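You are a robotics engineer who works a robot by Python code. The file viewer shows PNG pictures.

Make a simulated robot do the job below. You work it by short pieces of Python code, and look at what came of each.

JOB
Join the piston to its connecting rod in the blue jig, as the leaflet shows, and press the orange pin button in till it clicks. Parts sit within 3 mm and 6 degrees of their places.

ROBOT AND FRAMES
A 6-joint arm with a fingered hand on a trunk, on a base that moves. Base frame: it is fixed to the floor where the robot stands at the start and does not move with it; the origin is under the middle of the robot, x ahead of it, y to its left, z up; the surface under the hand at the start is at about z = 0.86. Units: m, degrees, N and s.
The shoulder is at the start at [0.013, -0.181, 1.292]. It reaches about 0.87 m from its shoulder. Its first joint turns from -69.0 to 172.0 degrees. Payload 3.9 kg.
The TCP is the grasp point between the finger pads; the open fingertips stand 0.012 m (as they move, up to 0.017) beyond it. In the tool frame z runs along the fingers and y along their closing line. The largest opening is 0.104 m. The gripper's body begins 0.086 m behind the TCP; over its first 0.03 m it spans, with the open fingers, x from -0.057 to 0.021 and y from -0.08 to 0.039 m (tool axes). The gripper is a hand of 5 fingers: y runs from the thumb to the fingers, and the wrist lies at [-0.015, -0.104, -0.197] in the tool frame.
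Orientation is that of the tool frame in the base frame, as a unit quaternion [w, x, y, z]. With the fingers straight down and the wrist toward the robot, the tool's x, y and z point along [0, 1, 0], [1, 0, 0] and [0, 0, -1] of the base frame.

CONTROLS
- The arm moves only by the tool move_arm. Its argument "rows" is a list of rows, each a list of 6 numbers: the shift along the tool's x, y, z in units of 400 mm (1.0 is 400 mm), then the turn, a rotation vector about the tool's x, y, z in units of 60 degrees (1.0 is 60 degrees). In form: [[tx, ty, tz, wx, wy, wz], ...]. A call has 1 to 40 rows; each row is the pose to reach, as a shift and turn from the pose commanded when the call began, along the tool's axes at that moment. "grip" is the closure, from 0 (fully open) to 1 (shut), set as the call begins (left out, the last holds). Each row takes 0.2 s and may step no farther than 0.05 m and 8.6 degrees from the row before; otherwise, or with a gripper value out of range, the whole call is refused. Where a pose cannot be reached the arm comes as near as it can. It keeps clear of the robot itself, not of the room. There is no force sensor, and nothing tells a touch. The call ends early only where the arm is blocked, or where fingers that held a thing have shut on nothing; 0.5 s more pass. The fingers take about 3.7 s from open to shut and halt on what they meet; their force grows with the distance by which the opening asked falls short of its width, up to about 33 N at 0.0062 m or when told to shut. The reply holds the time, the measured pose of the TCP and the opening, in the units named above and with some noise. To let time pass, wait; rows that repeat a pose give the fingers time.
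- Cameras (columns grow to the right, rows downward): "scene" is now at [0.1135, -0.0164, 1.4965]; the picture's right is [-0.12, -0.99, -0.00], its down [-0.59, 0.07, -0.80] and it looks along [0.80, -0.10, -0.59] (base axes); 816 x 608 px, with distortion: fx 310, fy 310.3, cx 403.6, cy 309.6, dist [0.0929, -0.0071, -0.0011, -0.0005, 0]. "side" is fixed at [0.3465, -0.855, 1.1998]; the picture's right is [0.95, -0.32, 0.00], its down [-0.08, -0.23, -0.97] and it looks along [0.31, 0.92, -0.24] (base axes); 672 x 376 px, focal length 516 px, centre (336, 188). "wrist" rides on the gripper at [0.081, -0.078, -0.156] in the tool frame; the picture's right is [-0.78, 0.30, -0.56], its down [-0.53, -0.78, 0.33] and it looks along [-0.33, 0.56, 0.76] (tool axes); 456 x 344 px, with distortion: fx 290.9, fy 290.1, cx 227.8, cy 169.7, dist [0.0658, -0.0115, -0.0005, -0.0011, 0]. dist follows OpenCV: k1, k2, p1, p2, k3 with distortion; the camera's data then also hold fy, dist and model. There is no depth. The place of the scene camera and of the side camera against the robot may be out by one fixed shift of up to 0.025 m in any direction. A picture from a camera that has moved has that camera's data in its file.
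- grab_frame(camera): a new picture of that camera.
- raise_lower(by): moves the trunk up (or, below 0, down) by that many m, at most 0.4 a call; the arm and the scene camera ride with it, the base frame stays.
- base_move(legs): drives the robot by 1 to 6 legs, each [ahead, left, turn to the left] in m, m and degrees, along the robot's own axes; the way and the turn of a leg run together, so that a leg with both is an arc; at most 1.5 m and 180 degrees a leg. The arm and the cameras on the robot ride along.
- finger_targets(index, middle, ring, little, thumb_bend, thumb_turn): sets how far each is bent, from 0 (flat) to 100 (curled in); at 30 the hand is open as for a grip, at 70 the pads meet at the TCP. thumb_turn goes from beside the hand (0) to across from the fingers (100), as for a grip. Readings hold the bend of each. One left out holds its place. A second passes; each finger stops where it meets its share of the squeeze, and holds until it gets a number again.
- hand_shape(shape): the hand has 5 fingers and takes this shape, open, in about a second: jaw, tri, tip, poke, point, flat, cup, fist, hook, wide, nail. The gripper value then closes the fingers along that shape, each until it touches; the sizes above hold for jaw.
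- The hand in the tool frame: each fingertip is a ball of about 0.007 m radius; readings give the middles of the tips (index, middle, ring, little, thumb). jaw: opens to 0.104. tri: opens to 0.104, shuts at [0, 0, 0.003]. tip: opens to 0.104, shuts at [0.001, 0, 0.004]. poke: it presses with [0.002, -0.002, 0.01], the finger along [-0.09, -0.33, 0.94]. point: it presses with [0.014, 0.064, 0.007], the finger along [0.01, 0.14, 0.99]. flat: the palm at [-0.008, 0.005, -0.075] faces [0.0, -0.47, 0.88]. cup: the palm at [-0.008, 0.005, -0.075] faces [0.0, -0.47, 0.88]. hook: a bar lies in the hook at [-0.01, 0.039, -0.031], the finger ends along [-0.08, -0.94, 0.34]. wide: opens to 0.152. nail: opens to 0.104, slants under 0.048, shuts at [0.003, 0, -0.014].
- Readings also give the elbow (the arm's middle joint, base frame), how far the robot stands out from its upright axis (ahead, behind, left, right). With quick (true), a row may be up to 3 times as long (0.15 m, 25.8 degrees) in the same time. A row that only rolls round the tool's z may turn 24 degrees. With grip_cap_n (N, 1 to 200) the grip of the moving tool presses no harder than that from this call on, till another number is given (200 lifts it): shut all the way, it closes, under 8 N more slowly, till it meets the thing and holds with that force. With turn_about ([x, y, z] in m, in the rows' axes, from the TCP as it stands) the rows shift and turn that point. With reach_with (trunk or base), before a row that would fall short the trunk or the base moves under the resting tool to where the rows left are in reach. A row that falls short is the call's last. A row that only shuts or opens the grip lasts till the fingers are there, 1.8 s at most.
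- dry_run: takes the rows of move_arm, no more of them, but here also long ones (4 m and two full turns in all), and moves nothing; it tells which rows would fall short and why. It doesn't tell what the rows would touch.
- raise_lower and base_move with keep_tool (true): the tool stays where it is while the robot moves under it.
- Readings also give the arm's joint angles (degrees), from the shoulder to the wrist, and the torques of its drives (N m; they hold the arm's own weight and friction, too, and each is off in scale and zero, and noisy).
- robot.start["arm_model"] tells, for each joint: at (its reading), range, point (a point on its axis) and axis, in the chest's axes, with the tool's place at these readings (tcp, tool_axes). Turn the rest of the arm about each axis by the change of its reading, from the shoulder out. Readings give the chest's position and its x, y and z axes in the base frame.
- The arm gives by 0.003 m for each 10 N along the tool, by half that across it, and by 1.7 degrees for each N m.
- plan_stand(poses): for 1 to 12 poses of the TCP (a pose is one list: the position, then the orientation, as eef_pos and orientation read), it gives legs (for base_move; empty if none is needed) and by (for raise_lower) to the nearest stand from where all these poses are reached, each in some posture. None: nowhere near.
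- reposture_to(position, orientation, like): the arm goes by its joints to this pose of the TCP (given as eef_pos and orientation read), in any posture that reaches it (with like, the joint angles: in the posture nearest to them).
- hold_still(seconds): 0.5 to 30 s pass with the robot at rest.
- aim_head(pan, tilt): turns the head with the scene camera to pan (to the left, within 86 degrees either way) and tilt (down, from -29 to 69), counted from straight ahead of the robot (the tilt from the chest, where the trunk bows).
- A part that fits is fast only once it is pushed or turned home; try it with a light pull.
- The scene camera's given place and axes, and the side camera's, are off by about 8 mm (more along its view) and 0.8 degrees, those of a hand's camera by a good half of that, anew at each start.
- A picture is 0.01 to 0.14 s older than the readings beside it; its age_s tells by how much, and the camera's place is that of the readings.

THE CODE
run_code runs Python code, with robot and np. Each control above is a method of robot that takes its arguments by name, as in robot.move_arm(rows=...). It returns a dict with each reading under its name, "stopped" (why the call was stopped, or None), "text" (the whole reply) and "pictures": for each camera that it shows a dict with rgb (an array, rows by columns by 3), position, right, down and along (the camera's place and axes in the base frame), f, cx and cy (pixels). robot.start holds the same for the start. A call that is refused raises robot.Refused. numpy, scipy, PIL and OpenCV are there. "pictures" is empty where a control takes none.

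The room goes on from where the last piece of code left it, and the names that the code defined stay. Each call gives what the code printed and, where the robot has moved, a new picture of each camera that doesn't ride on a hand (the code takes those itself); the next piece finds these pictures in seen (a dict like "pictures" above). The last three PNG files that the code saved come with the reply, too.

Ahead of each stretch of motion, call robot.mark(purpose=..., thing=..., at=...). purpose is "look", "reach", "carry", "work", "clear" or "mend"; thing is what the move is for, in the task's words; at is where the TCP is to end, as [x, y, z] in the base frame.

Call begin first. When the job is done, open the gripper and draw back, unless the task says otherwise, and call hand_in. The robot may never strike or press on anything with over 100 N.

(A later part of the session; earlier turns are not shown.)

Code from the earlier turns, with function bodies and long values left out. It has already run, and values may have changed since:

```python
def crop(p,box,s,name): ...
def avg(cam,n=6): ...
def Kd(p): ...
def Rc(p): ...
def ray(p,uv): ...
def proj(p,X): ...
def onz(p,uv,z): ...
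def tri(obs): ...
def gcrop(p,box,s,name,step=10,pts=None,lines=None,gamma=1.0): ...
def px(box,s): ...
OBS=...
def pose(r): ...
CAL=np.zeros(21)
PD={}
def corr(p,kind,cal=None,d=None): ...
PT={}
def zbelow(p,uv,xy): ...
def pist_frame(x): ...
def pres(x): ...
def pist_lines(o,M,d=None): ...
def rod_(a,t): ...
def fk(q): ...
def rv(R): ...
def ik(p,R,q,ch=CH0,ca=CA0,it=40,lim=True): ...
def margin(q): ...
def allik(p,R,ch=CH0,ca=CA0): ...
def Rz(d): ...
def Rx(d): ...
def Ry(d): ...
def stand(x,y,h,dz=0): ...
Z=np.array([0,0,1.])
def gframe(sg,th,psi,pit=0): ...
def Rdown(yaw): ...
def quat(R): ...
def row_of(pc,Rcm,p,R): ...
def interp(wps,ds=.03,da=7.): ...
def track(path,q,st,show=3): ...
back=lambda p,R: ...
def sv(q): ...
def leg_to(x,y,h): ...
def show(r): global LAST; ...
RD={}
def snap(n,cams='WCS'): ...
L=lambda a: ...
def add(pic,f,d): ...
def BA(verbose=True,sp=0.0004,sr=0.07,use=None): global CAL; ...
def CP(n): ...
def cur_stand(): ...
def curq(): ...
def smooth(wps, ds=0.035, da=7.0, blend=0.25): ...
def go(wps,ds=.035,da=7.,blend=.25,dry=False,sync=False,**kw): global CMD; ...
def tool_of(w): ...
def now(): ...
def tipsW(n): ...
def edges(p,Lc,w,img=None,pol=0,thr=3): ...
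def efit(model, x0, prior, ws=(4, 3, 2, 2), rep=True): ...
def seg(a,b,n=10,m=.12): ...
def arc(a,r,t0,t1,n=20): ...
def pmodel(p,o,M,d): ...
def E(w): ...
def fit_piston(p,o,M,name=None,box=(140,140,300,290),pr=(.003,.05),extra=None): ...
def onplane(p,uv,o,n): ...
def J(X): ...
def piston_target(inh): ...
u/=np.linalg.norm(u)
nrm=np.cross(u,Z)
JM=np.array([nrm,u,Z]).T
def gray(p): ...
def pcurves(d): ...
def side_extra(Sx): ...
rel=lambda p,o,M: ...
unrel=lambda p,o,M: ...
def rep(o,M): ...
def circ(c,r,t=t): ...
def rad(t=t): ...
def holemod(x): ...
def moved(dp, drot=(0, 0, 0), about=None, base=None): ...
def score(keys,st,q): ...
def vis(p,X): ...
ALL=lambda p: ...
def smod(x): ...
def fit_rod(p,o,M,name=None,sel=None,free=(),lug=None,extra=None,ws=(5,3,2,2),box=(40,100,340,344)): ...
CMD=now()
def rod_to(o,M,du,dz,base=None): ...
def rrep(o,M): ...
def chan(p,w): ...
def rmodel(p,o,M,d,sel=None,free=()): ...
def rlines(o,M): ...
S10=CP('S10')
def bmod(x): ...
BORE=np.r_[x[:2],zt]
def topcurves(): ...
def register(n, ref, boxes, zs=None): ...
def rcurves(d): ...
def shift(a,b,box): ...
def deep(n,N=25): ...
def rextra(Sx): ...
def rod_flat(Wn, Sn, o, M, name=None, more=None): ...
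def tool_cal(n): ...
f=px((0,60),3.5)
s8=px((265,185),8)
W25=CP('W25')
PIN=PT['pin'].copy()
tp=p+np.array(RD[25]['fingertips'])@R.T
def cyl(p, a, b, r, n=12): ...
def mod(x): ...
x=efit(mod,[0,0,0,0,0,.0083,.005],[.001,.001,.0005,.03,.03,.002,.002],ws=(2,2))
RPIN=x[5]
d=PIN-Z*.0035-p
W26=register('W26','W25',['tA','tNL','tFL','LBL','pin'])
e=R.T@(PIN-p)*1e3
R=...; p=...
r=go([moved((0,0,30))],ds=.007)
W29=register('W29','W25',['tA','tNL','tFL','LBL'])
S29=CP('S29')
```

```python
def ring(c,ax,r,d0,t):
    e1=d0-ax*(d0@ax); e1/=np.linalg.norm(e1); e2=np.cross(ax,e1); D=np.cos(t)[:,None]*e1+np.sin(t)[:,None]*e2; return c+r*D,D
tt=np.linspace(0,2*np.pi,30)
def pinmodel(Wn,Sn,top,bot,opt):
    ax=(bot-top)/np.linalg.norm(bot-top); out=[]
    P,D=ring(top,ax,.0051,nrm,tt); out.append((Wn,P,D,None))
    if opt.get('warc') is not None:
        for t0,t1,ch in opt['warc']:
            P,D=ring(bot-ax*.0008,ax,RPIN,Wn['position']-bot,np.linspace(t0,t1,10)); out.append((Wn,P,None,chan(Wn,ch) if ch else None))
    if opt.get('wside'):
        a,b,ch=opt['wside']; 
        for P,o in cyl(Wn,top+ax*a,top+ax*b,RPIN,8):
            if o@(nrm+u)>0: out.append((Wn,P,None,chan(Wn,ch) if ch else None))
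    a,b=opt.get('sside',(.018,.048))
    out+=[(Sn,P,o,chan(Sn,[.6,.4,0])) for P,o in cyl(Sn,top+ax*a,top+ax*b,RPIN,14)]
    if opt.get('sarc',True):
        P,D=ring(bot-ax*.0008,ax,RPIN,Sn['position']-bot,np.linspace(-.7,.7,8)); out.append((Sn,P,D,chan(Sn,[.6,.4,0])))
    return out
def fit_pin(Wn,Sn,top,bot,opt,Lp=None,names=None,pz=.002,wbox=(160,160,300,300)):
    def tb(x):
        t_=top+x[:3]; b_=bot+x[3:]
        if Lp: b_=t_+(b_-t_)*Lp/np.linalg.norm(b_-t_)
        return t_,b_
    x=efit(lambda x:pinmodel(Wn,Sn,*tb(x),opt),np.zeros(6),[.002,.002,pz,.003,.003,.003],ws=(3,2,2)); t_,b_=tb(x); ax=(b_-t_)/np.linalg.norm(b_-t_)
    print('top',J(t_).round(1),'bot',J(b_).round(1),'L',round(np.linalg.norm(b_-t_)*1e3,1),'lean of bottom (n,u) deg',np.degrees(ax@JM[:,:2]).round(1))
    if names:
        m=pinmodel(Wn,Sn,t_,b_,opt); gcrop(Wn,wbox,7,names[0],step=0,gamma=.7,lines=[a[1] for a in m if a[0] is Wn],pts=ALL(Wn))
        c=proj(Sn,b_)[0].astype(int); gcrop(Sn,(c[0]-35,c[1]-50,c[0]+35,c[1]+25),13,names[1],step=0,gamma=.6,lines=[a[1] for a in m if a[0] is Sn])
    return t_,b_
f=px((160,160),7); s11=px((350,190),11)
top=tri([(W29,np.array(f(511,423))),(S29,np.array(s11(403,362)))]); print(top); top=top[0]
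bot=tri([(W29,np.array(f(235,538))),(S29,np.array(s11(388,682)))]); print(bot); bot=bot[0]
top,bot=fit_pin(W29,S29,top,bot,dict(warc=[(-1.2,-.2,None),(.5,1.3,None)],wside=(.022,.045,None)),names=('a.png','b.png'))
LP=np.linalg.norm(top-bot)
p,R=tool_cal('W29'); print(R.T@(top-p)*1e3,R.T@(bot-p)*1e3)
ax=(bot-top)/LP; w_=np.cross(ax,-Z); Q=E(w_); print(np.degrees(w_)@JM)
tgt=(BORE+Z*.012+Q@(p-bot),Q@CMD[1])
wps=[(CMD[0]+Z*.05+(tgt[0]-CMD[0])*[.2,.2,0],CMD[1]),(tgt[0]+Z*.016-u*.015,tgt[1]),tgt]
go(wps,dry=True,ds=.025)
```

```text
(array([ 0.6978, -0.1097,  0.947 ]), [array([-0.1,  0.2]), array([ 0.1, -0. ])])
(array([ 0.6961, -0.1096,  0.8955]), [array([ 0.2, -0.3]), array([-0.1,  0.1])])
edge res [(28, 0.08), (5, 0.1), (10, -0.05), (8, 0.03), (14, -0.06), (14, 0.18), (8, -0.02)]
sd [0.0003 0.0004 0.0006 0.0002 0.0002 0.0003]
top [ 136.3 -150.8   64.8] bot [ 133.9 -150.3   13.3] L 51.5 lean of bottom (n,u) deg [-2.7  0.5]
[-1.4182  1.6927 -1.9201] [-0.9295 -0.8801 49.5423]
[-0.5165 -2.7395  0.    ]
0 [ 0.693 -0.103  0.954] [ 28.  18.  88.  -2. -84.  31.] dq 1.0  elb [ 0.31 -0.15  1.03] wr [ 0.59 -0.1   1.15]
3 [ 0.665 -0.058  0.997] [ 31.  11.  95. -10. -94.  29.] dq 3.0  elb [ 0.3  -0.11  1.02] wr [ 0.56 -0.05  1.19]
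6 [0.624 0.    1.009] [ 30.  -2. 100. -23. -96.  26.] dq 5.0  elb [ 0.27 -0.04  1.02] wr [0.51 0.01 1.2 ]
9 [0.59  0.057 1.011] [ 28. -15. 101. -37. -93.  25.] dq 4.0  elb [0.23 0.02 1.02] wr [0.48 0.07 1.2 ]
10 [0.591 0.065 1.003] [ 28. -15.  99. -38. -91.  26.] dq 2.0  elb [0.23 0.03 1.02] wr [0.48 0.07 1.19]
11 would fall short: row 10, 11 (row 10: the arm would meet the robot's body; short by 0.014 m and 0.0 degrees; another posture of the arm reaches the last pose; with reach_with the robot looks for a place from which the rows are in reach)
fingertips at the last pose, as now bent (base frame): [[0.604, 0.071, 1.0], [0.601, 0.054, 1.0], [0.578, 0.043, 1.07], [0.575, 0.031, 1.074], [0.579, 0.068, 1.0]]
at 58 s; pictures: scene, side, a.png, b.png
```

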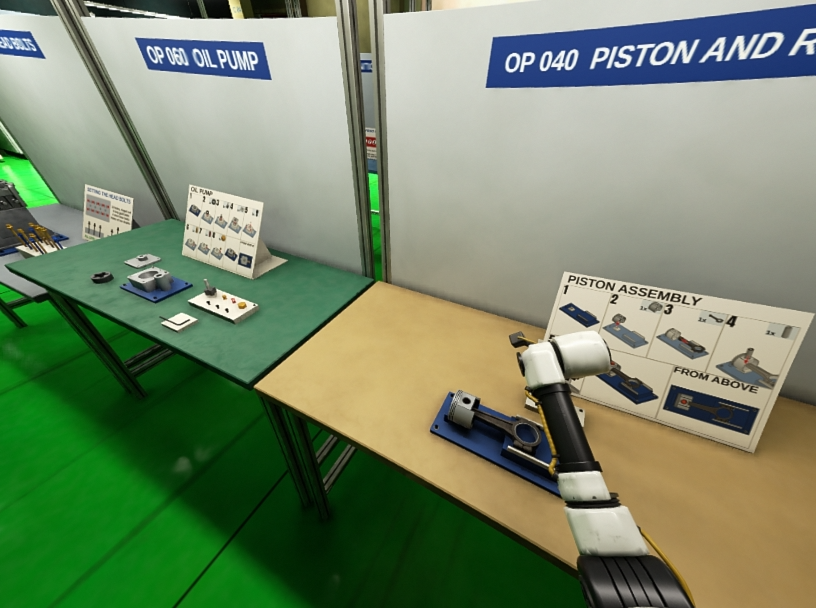

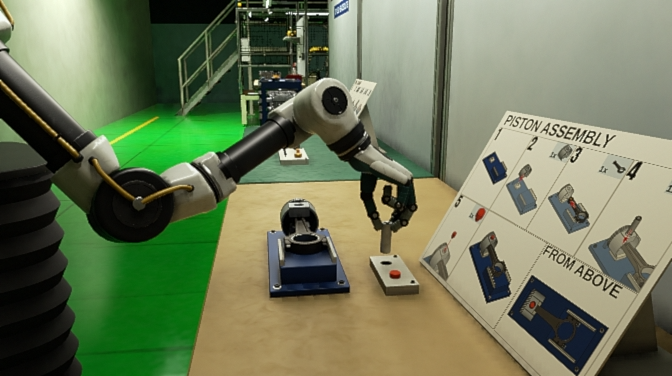

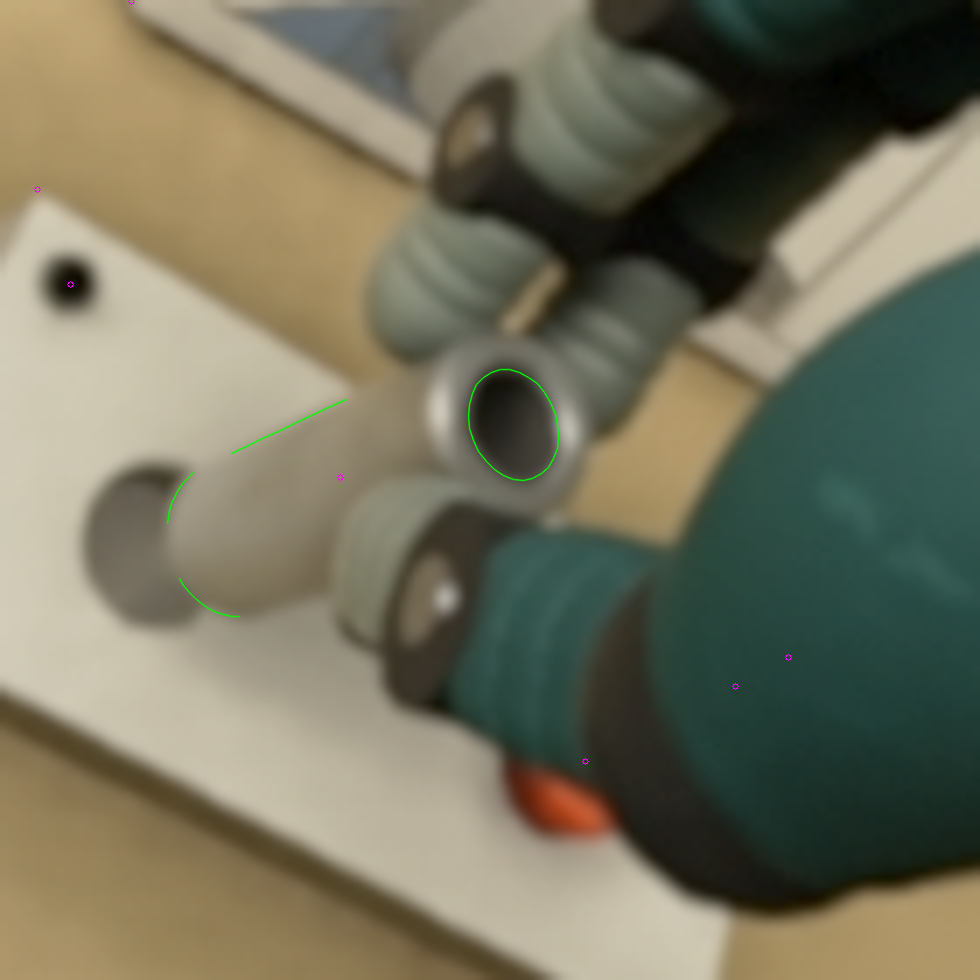

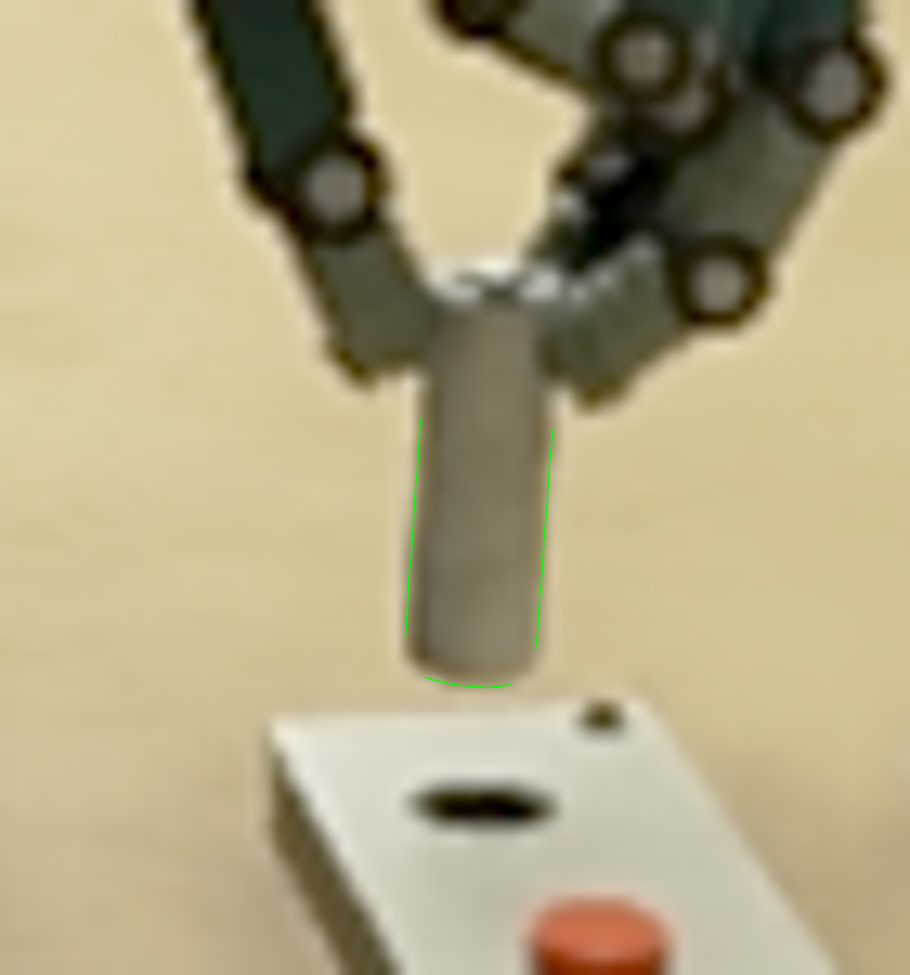

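```python
for dy in(8,14,20,26):
    Qy=Rz(dy)@Q; tgt=(BORE+Z*.012+Qy@(p-bot),Qy@CMD[1])
    wps=[(CMD[0]+Z*.05+(tgt[0]-CMD[0])*[.2,.2,0],CMD[1]),(tgt[0]+Z*.016-u*.015,tgt[1]),tgt,(tgt[0]-Z*.06,tgt[1]),(tgt[0]-Z*.06-nrm*.008+u*.008,tgt[1])]
    path=smooth([CMD]+wps,.025); print(dy,len(path),track(path,curq(),cur_stand(),0)[-1].round(0),robot.dry_run(rows=[row_of(*CMD,a,b) for a,b in path])['text'][:140])
```

```text
8 14 [ 21. -15.  98. -32. -82.  22.] would fall short: row 10, 11, 12, 13, 14 (row 10: the arm would meet the robot's body; short by 0.006 m and 0.0 degrees; no clear posture re
14 14 [ 21. -13. 100. -27. -82.  16.] would fall short: row 11, 12, 13, 14 (row 11: the arm would meet the robot's body; short by 0.014 m and 0.0 degrees; the last pose is in rea
20 14 [ 20. -12. 101. -22. -82.  11.] would fall short: row 13, 14 (row 13: the arm would meet the robot's body; short by 0.011 m and 0.0 degrees; the last pose is in reach with 
26 14 [ 20. -10. 103. -16. -83.   6.] every row is in reach
fingertips at the last pose, as now bent (base frame): [[0.593, 0.085, 0.94], [0.598, 0.069, 0.94], [0.583, 0.048, 1.0
at 58 s; pictures: scene, side
```

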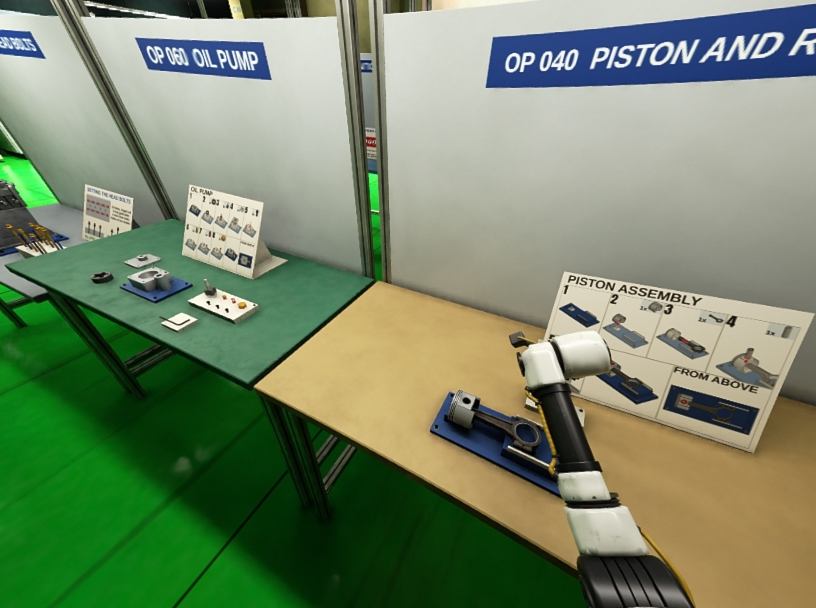

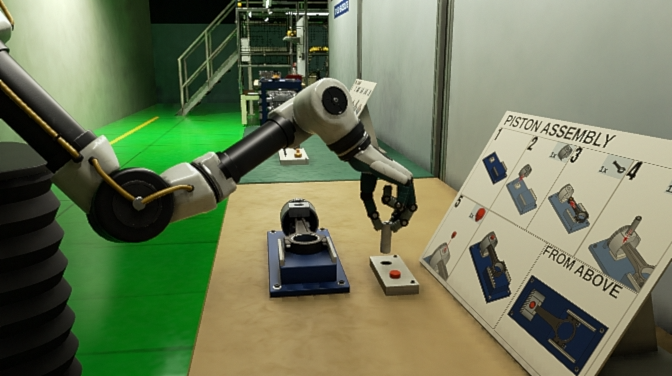

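```python
Qy=Rz(30)@Q; tgt=(BORE+Z*.012+Qy@(p-bot),Qy@CMD[1])
wps=[(CMD[0]+Z*.05+(tgt[0]-CMD[0])*[.2,.2,0],Rz(4)@CMD[1]),(tgt[0]+Z*.016-u*.015,tgt[1]),tgt]
PREL=[Rc(W29).T@(X-W29['position']) for X in(top,bot)]
r=go(wps,ds=.02); print(r['fingertips'])
snap(30); S30=CP('S30'); W30=register('W30','W24',['bNR','bFR','jFL','plFL','stN','jNL'])
top30,bot30=[W30['position']+Rc(W30)@X for X in PREL]; print(J(top30),J(bot30))
m=pinmodel(W30,S30,top30,bot30,dict(warc=[(-1.3,1.3,None)],wside=(.022,.045,None)))
gcrop(W30,(60,120,330,344),5,'a.png',step=0,gamma=.7,pts=ALL(W30),lines=[a[1] for a in m if a[0] is W30])
gcrop(S30,(265,150,335,230),13,'b.png',step=0,gamma=.6,lines=[a[1] for a in m if a[0] is S30])
gcrop(CP('C30'),(425,355,505,445),11,'c.png',step=0,gamma=.6)
```

```text
{'stopped': None, 'time_s': 61.1, 'eef_pos': [0.5917, 0.0652, 1.0014], 'orientation': [0.017, 0.578, 0.815, 0.017], 'finger_gap': 0.011, 'bend': [68.0, 66.0, 100.0, 100.0, 66.0, 100.0], 'joint angles': [25.9, -6.7, 0.0, 108.4, -10.5, -93.7, 1.7], 'joint torques': [13.87, -0.64, -1.24, 5.6, -0.68, 1.0, 0.09], 'robot x, y, heading': [0.0208, 0.0323, 24.8], 'chest position': [-0.0029, 0.0203, 1.2912]}
err mm [ 1.1  0.7 -1.5] deg [0.04 0.04 0.08]
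[[0.0084, 0.0108, 0.0025], [-0.0096, 0.0127, 0.0046], [-0.0263, -0.0039, -0.0662], [-0.0368, -0.0056, -0.0702], [-0.0004, -0.0127, 0.0026]]
W30 reg ['bNR', 'plFL'] [ 0.21  0.49  0.78  0.92 -1.29  0.49] res [ 0.   0.1  0.  -0.7]
[ -0.901    2.2553 123.483 ] [-1.0474  2.3317 71.9544]
at 61 s; pictures: scene, side, a.png, b.png, c.png
```

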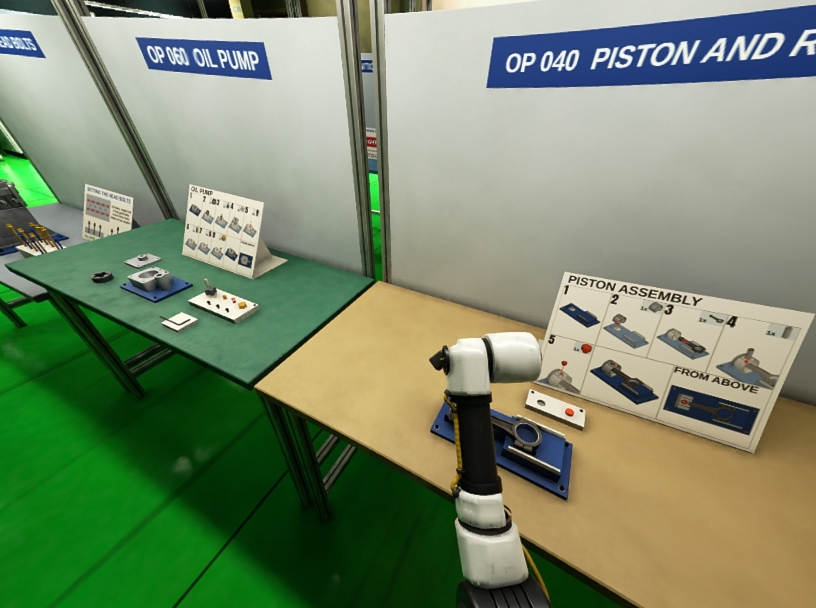

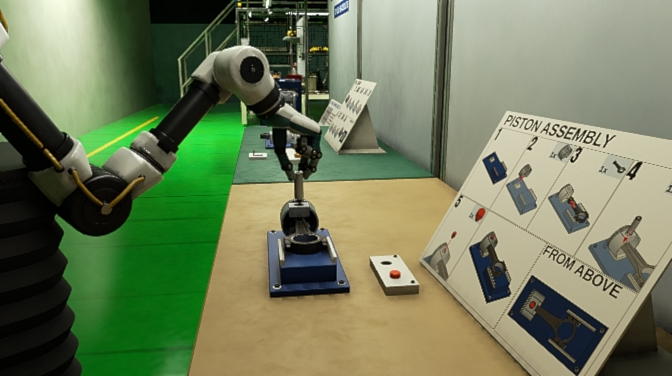

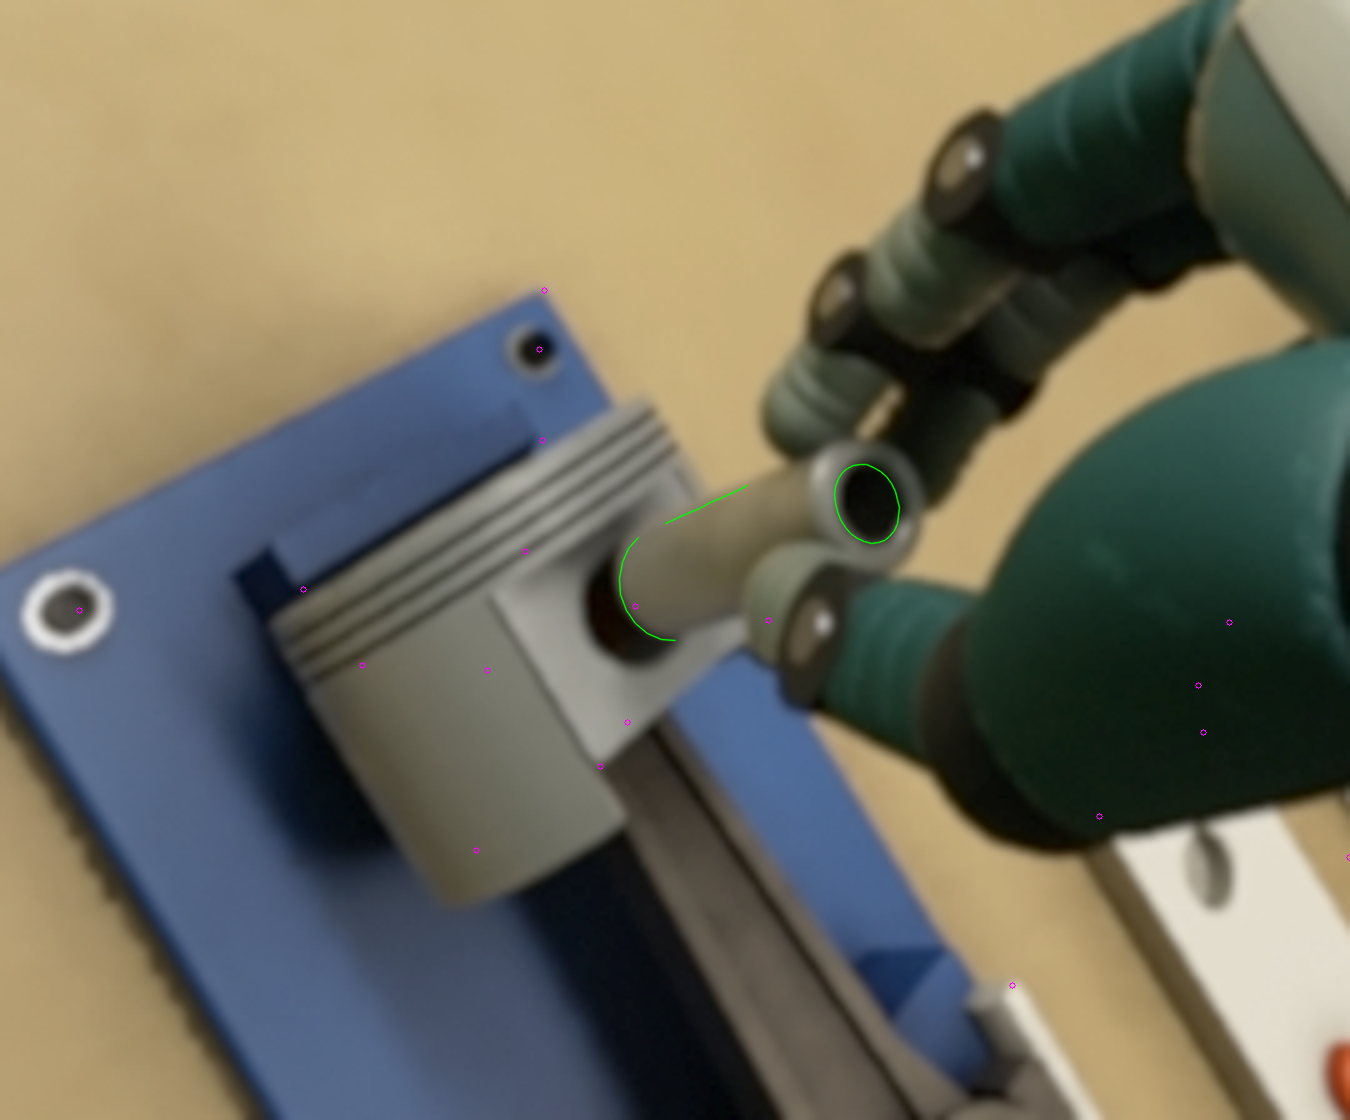

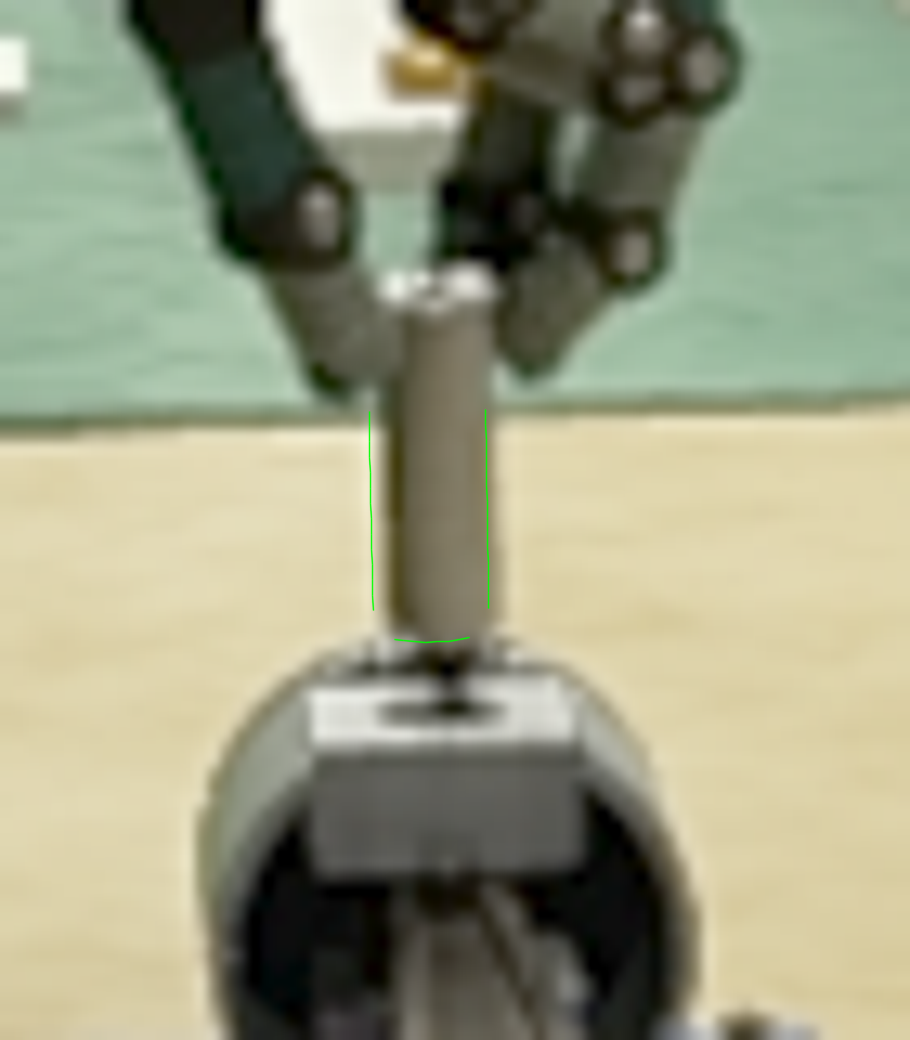

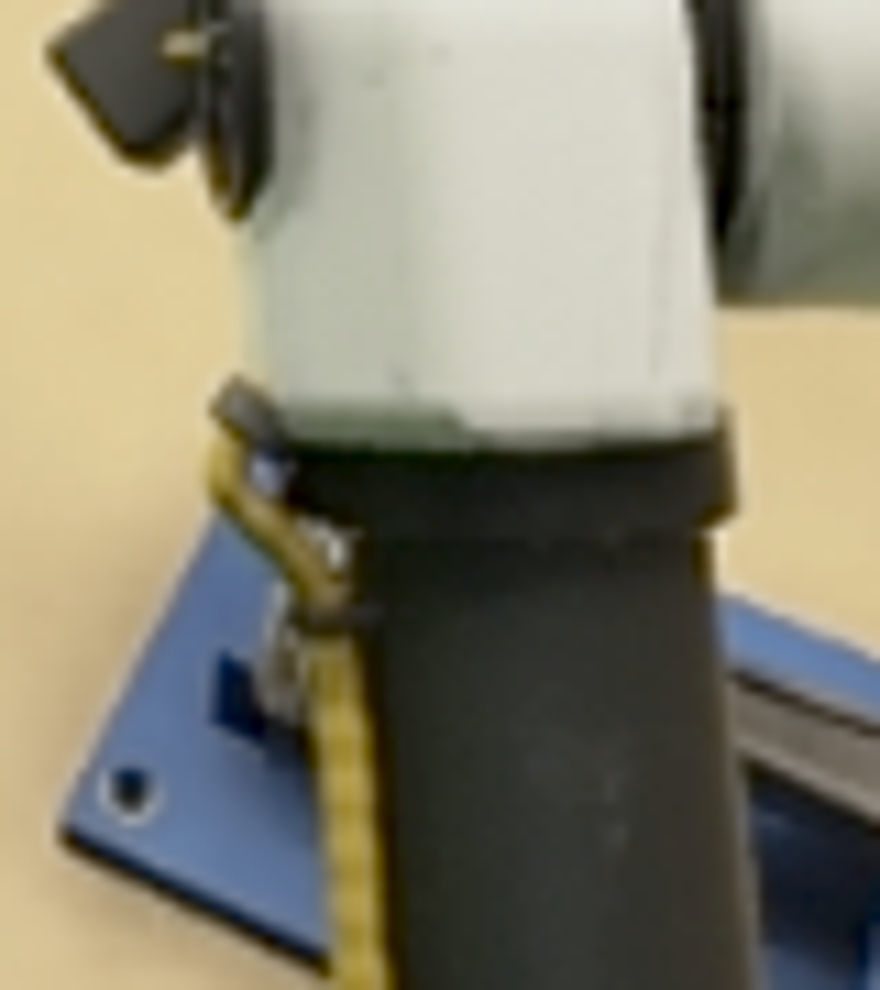

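```python
f=px((60,120),5); s13b=px((265,150),13)
add('W30',f,dict(jNL=(69,610),jFL=(535,349),bNR=(597,765),stF=(538,437),stN=(300,587),rFL=(1006,987),plFL=(541,286),ptop30=(867,503)))
add('S0',s13b,dict(ptop30=(437,287)))
BA(False,sp=.0007,sr=.1); W30=CP('W30');S30=CP('S30'); print(PD['W30']*1e3,PT['hole'],J(PT['ptop30']),J(BORE),J(PT['bore']))
print([(k,(proj(W30,PT[k])[0]-OBS[k]['W30']).round(1)) for k in OBS if 'W30' in OBS[k]])
top30,bot30=[W30['position']+Rc(W30)@X for X in PREL]; print('rigid',J(top30),J(bot30))
OPT=dict(warc=[(-1.0,1.0,None)],wside=(.015,.03,[-1,0,1]),sside=(.022,.046),sarc=False)
top30,bot30=fit_pin(W30,S30,top30,bot30,OPT,Lp=LP,pz=.0007)
def fit_bore(Wn,c0,t0=-1.5,t1=1.5,name=None):
    def m(x):
        P,D=ring(c0+nrm*x[0]+u*x[1]-Z*.0013,-Z,.0089,Wn['position']-c0,np.linspace(t0,t1,24)); return [(Wn,P,D,None)]
    x=efit(m,[0,0],[.002,.002],ws=(2,2)); c=c0+nrm*x[0]+u*x[1]; print('bore',J(c).round(2))
    if name: q=proj(Wn,c)[0].astype(int); gcrop(Wn,(q[0]-35,q[1]-40,q[0]+60,q[1]+40),11,name,step=0,gamma=.7,lines=[m(x)[0][1]])
    return c
B30=fit_bore(W30,BORE,name='a.png')
```

```text
[ 0.7314  0.0817  0.2526 -0.6336 -1.3681  0.9366] [0.5924 0.0631 0.8816] [  0.0633   1.7991 123.0947] [ 0.0126  0.6163 59.7509] [-0.4668  0.9137 59.8483]
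[('jNL', array([ 0.3, -0.1])), ('jFL', array([ 0. , -0.3])), ('rFL', array([ 0.3, -0.3])), ('stF', array([-0.1,  0.2])), ('plFL', array([-0.1,  0.2])), ('stN', array([-0.2,  0.1])), ('bNR', array([-0.3,  0.2])), ('ptop30', array([ 0.1, -0.1]))]
rigid [ -0.0531   1.8517 123.1011] [-0.1808  1.8344 71.5723]
edge res [(30, 0.24), (10, 0.15), (8, -0.12), (14, 0.1), (14, -0.05)]
sd [0.0003 0.0001 0.0003 0.0002 0.0003 0.003 ]
top [  1.1   1.5 122.7] bot [ 0.1  2.9 71.2] L 51.5 lean of bottom (n,u) deg [-1.1  1.6]
edge res [(24, 0.02)]
sd [0.0001 0.0001]
bore [ 0.48  0.1  59.75]
at 61 s; pictures: a.png
```

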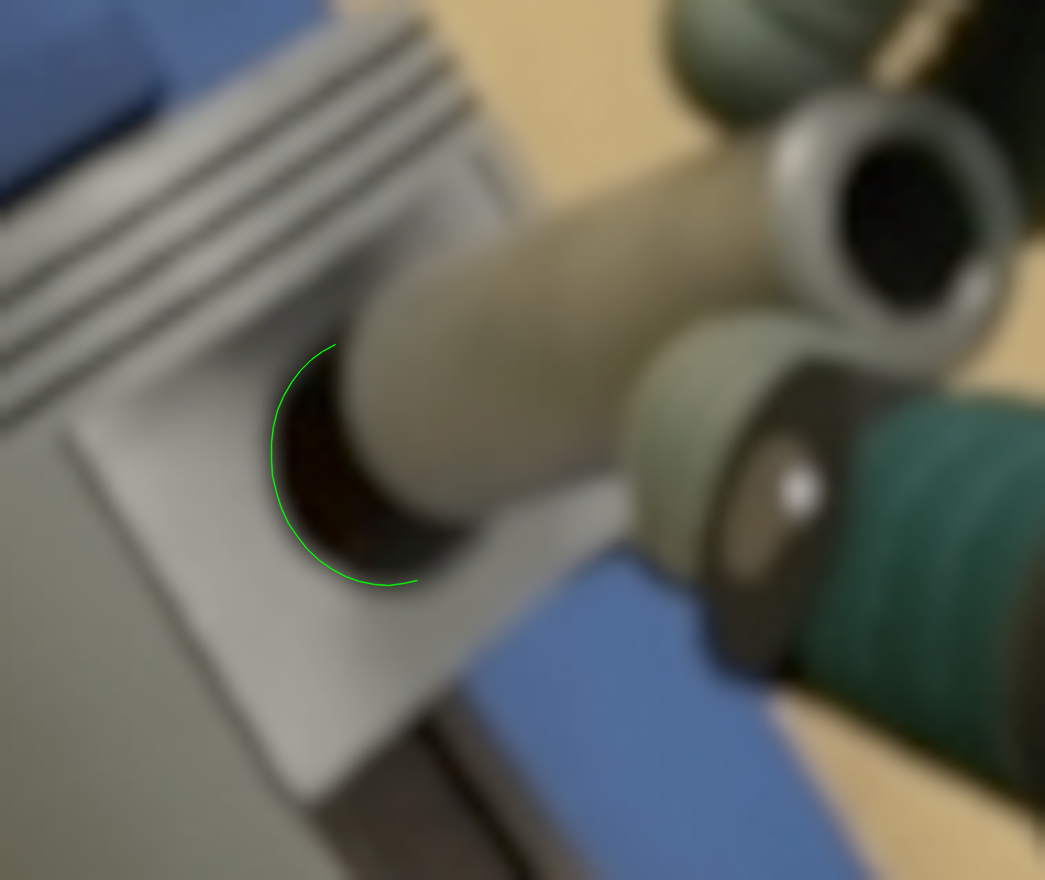

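```python
def pinmodel(Wn,Sn,top,bot,opt):
    ax=(bot-top)/np.linalg.norm(bot-top); out=[]
    P,D=ring(top,ax,.0051,nrm,tt); out.append((Wn,P,D,None))
    for t0,t1,ch in opt.get('warc',[]):
        P,D=ring(bot-ax*.0008,ax,RPIN,Wn['position']-bot,np.linspace(t0,t1,20)); out.append((Wn,P,None,chan(Wn,ch) if ch else None))
    for sg,a,b,ch in opt.get('wside',[]):
        for P,o in cyl(Wn,top+ax*a,top+ax*b,RPIN,8):
            if sg*(o@(nrm+u))>0: out.append((Wn,P,None,chan(Wn,ch) if ch else None))
    for a,b in opt.get('sside',[]):
        out+=[(Sn,P,o,chan(Sn,[.4,.6,0])) for P,o in cyl(Sn,top+ax*a,top+ax*b,RPIN,20)]
    return out
OPT=dict(warc=[(-.9,1.5,None)],wside=[(1,.012,.024,[1,0,0]),(-1,.036,.046,None)],sside=[(.022,.046)])
top30,bot30=fit_pin(W30,S30,*[W30['position']+Rc(W30)@X for X in PREL],OPT,Lp=LP,pz=.0004)
q=proj(W30,B30)[0].astype(int)
gcrop(W30,(q[0]-35,q[1]-40,q[0]+65,q[1]+30),13,'a.png',step=0,gamma=.7,lines=[a[1] for a in pinmodel(W30,S30,top30,bot30,OPT) if a[0] is W30]+[seg(B30,B30+Z*.063,5,0)],pts=np.array([top30,bot30]))
gcrop(S30,(280,165,320,215),20,'b.png',step=0,gamma=.6,lines=[a[1] for a in pinmodel(W30,S30,top30,bot30,OPT) if a[0] is S30]+[seg(B30,B30+Z*.063,5,0)],pts=np.array([top30,bot30,PT['bNR'],PT['bFR']]))
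```

```text
edge res [(30, 0.26), (20, 0.1), (7, -0.19), (8, 0.42), (20, 0.13), (20, -0.02)]
sd [0.0002 0.0001 0.0003 0.0002 0.0002 0.003 ]
top [  1.1   1.5 122.6] bot [-0.   2.7 71.1] L 51.5 lean of bottom (n,u) deg [-1.3  1.3]
at 61 s; pictures: a.png, b.png
```

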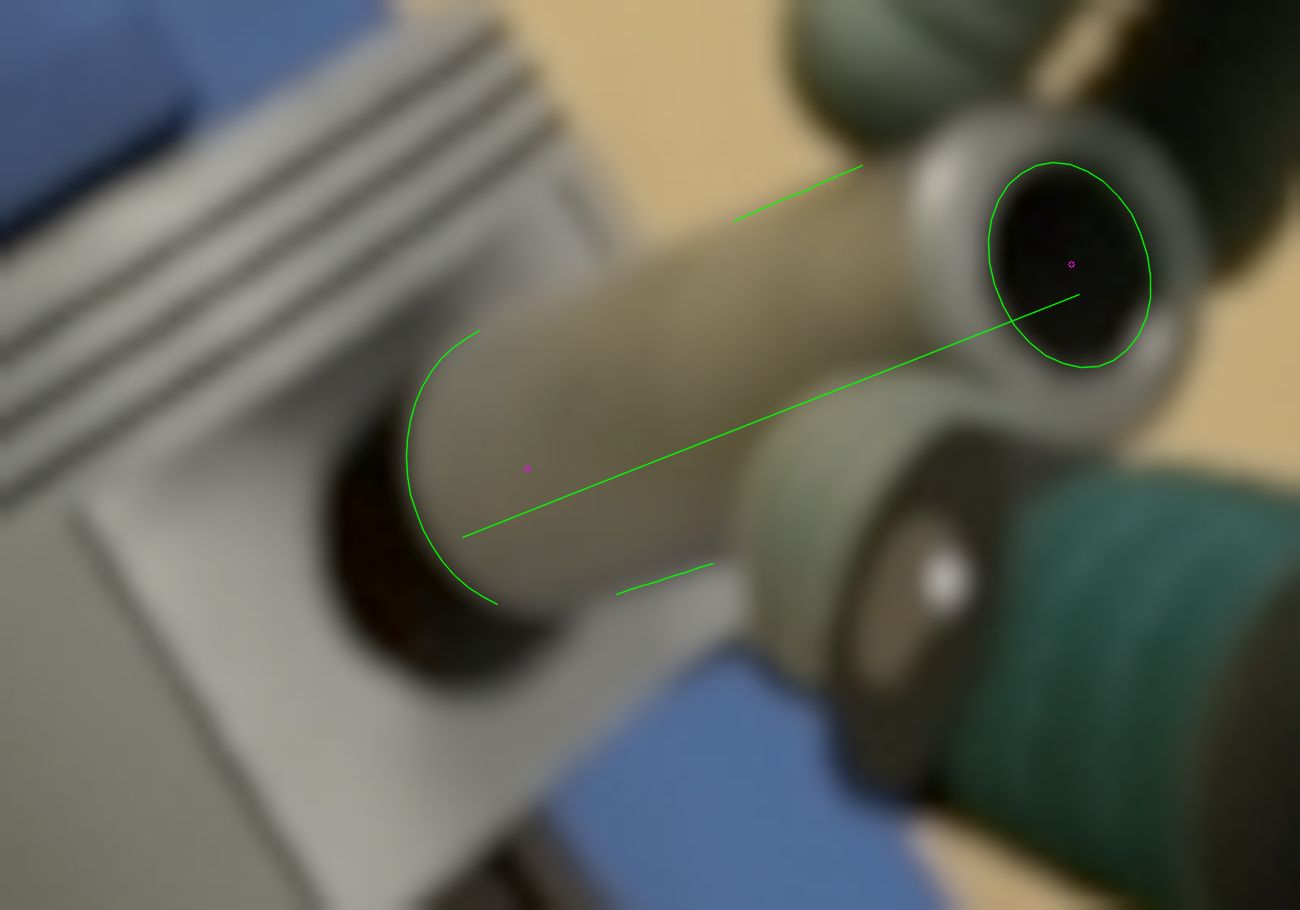

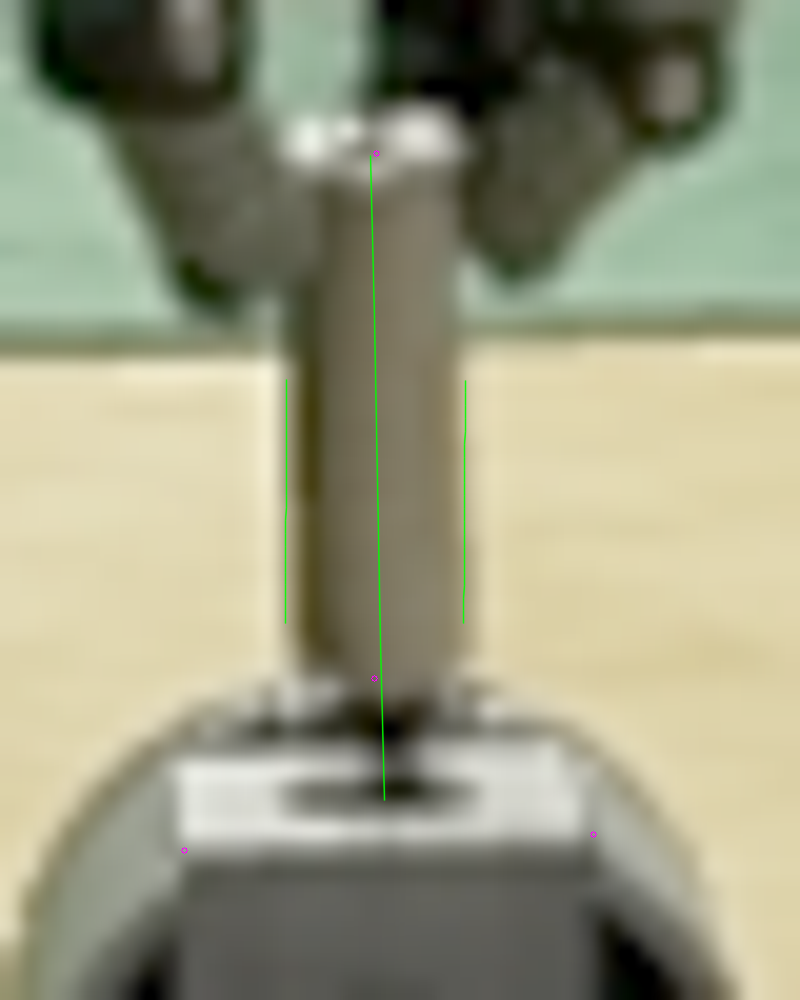

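```python
r=go([moved((-.3,-2.3,-5),(-1.1,0,0),bot30),moved((-.3,-2.3,-9.5),(-1.1,0,0),bot30)],ds=.004,da=1)
snap(31); S31=CP('S31'); REGP=['bNR','jFL','plFL','stN','stF','jNL','rFL']
W31=register('W31','W30',REGP)
PREL=[Rc(W30).T@(X-W30['position']) for X in(top30,bot30)]
def pin_now(Wn,Sn,names=('a.png','b.png')):
    t_,b_=[Wn['position']+Rc(Wn)@X for X in PREL]; print('rigid top',(J(t_)-J(B30)).round(1),'bot',(J(b_)-J(B30)).round(1),'top shift in hand',shift(W30,Wn,(222,208,246,234)))
    q=proj(Wn,t_)[0].astype(int)
    gcrop(Wn,(q[0]-95,q[1]-45,q[0]+35,q[1]+65),9,names[0],step=0,gamma=.7,lines=[seg(B30,B30+Z*(t_[2]-B30[2]),5,0),circ(B30,.0102)]+[P for P,o in cyl(Wn,t_,b_,RPIN)],pts=np.array([t_,b_,PT['bNR']]))
    gcrop(Sn,(270,165,330,235),14,names[1],step=0,gamma=.6,lines=[seg(B30,B30+Z*.063,5,0)])
    return t_,b_
t_,b_=pin_now(W31,S31)
```

```text
{'stopped': None, 'time_s': 62.3, 'eef_pos': [0.5887, 0.0642, 0.993], 'orientation': [0.02, 0.578, 0.815, 0.008], 'finger_gap': 0.0107, 'bend': [67.0, 66.0, 100.0, 100.0, 67.0, 100.0], 'joint angles': [25.0, -7.2, 0.0, 107.7, -11.6, -92.7, 1.1], 'joint torques': [13.82, -1.04, -0.93, 6.32, -0.64, 1.05, 0.04], 'robot x, y, heading': [0.0208, 0.0323, 24.8], 'chest position': [-0.003, 0.0202, 1.2912]}
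err mm [-1.3  1.  -0.4] deg [0.08 0.15 0.06]
W31 reg ['bNR', 'jFL', 'plFL', 'stN', 'stF', 'jNL', 'rFL'] [ 0.07  0.19  0.83 -0.48  0.07  0.14] res [ 0.1 -0.2  0.   0.   0.1  0.1 -0.   0.1 -0.2 -0.1 -0.1 -0.   0.1  0. ]
rigid top [-0.9  0.1 53.1] bot [-2.2  0.4  1.6] top shift in hand (array([-0.33, -0.24]), np.float64(0.995))
at 62 s; pictures: scene, side, a.png, b.png
```

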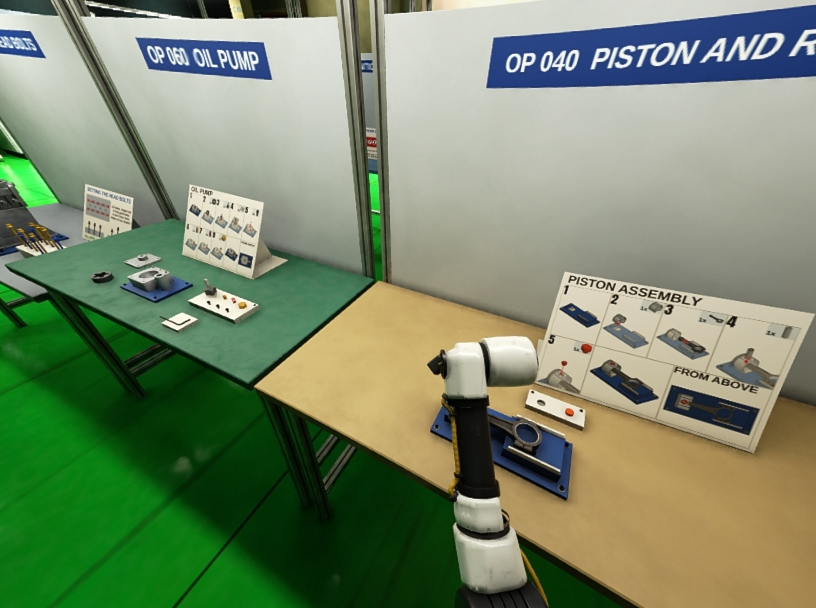

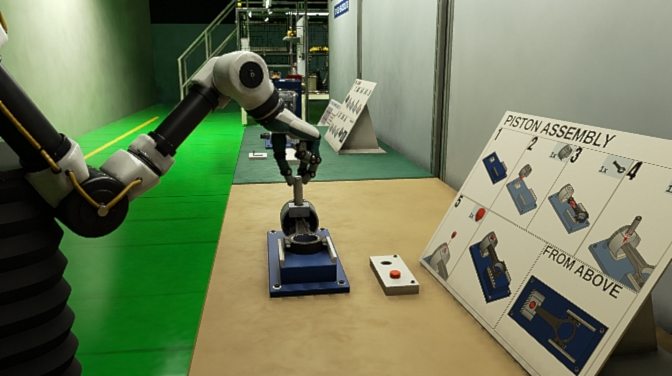

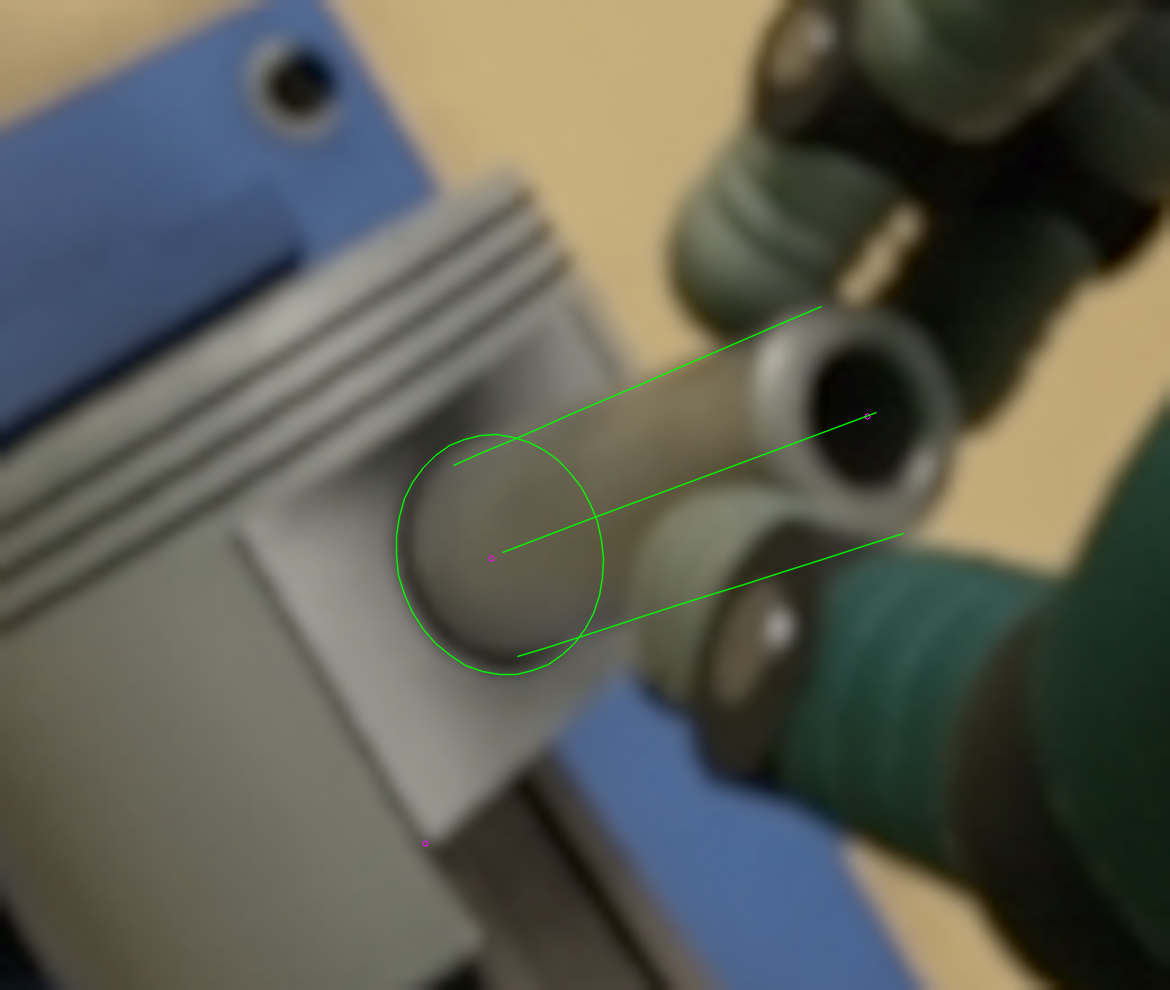

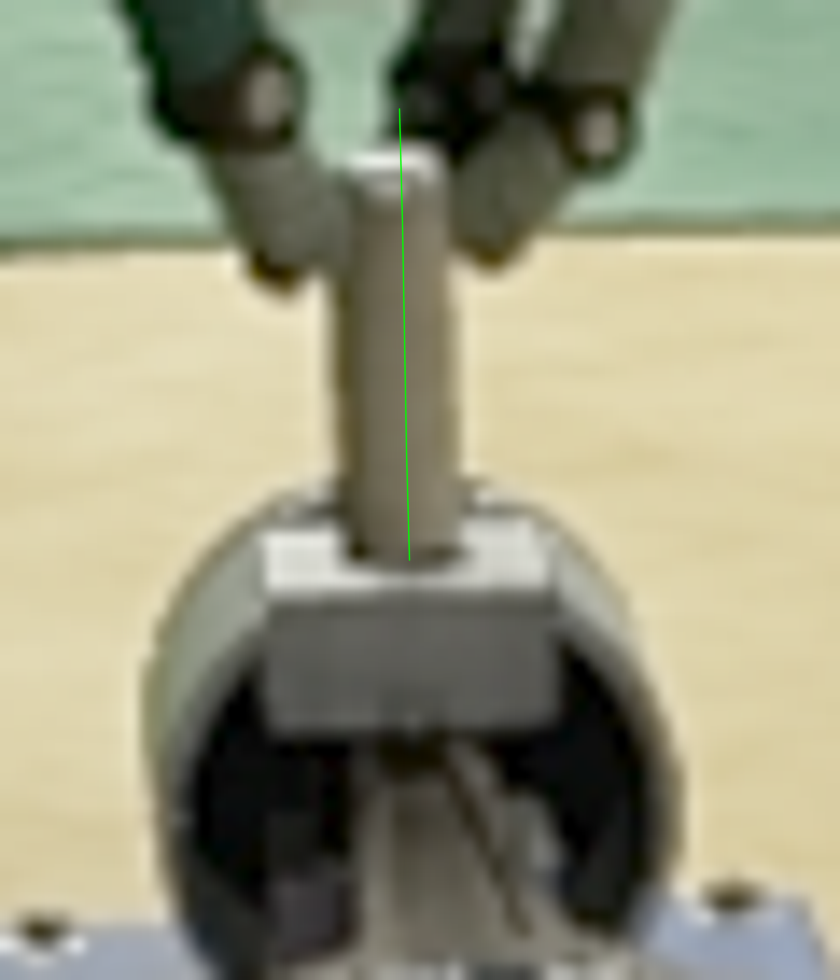

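```python
robot.mark(purpose='work',thing='piston pin',at=L(B30+Z*.016))
r=go([moved((.7,-.1,-2)),moved((.7,-.1,-16))],ds=.003)
snap(32); S32=CP('S32'); W32=register('W32','W31',REGP); t_,b_=pin_now(W32,S32); print(r['fingertips'])
```

```text
{'stopped': None, 'time_s': 64.1, 'eef_pos': [0.5889, 0.0625, 0.9787], 'orientation': [0.019, 0.579, 0.815, 0.009], 'finger_gap': 0.0106, 'bend': [67.0, 66.0, 100.0, 100.0, 67.0, 100.0], 'joint angles': [23.6, -6.7, 0.0, 106.7, -11.1, -90.4, 1.6], 'joint torques': [13.6, -0.41, -1.11, 5.8, -0.62, 0.98, 0.05], 'robot x, y, heading': [0.0208, 0.0323, 24.8], 'chest position': [-0.0031, 0.0202, 1.2912]}
err mm [-1.8 -0.5  1.3] deg [ 0.25  0.18 -0.03]
W32 reg ['bNR', 'jFL', 'plFL', 'stN', 'stF', 'jNL', 'rFL'] [-0.05 -0.19  0.02  0.46 -0.5  -0.52] res [-0.   0.2  0.  -0.1 -0.1 -0.1  0.1 -0.  -0.   0.1  0.1 -0.1 -0.   0. ]
rigid top [ 0.2 -1.1 38.7] bot [ -1.   -0.8 -12.8] top shift in hand (array([-0.3 , -0.27]), np.float64(0.989))
[[0.0084, 0.0108, 0.0025], [-0.0096, 0.0127, 0.0046], [-0.0263, -0.0039, -0.0662], [-0.0368, -0.0056, -0.0702], [-0.0004, -0.0127, 0.0026]]
at 64 s; pictures: scene, side, a.png, b.png
```

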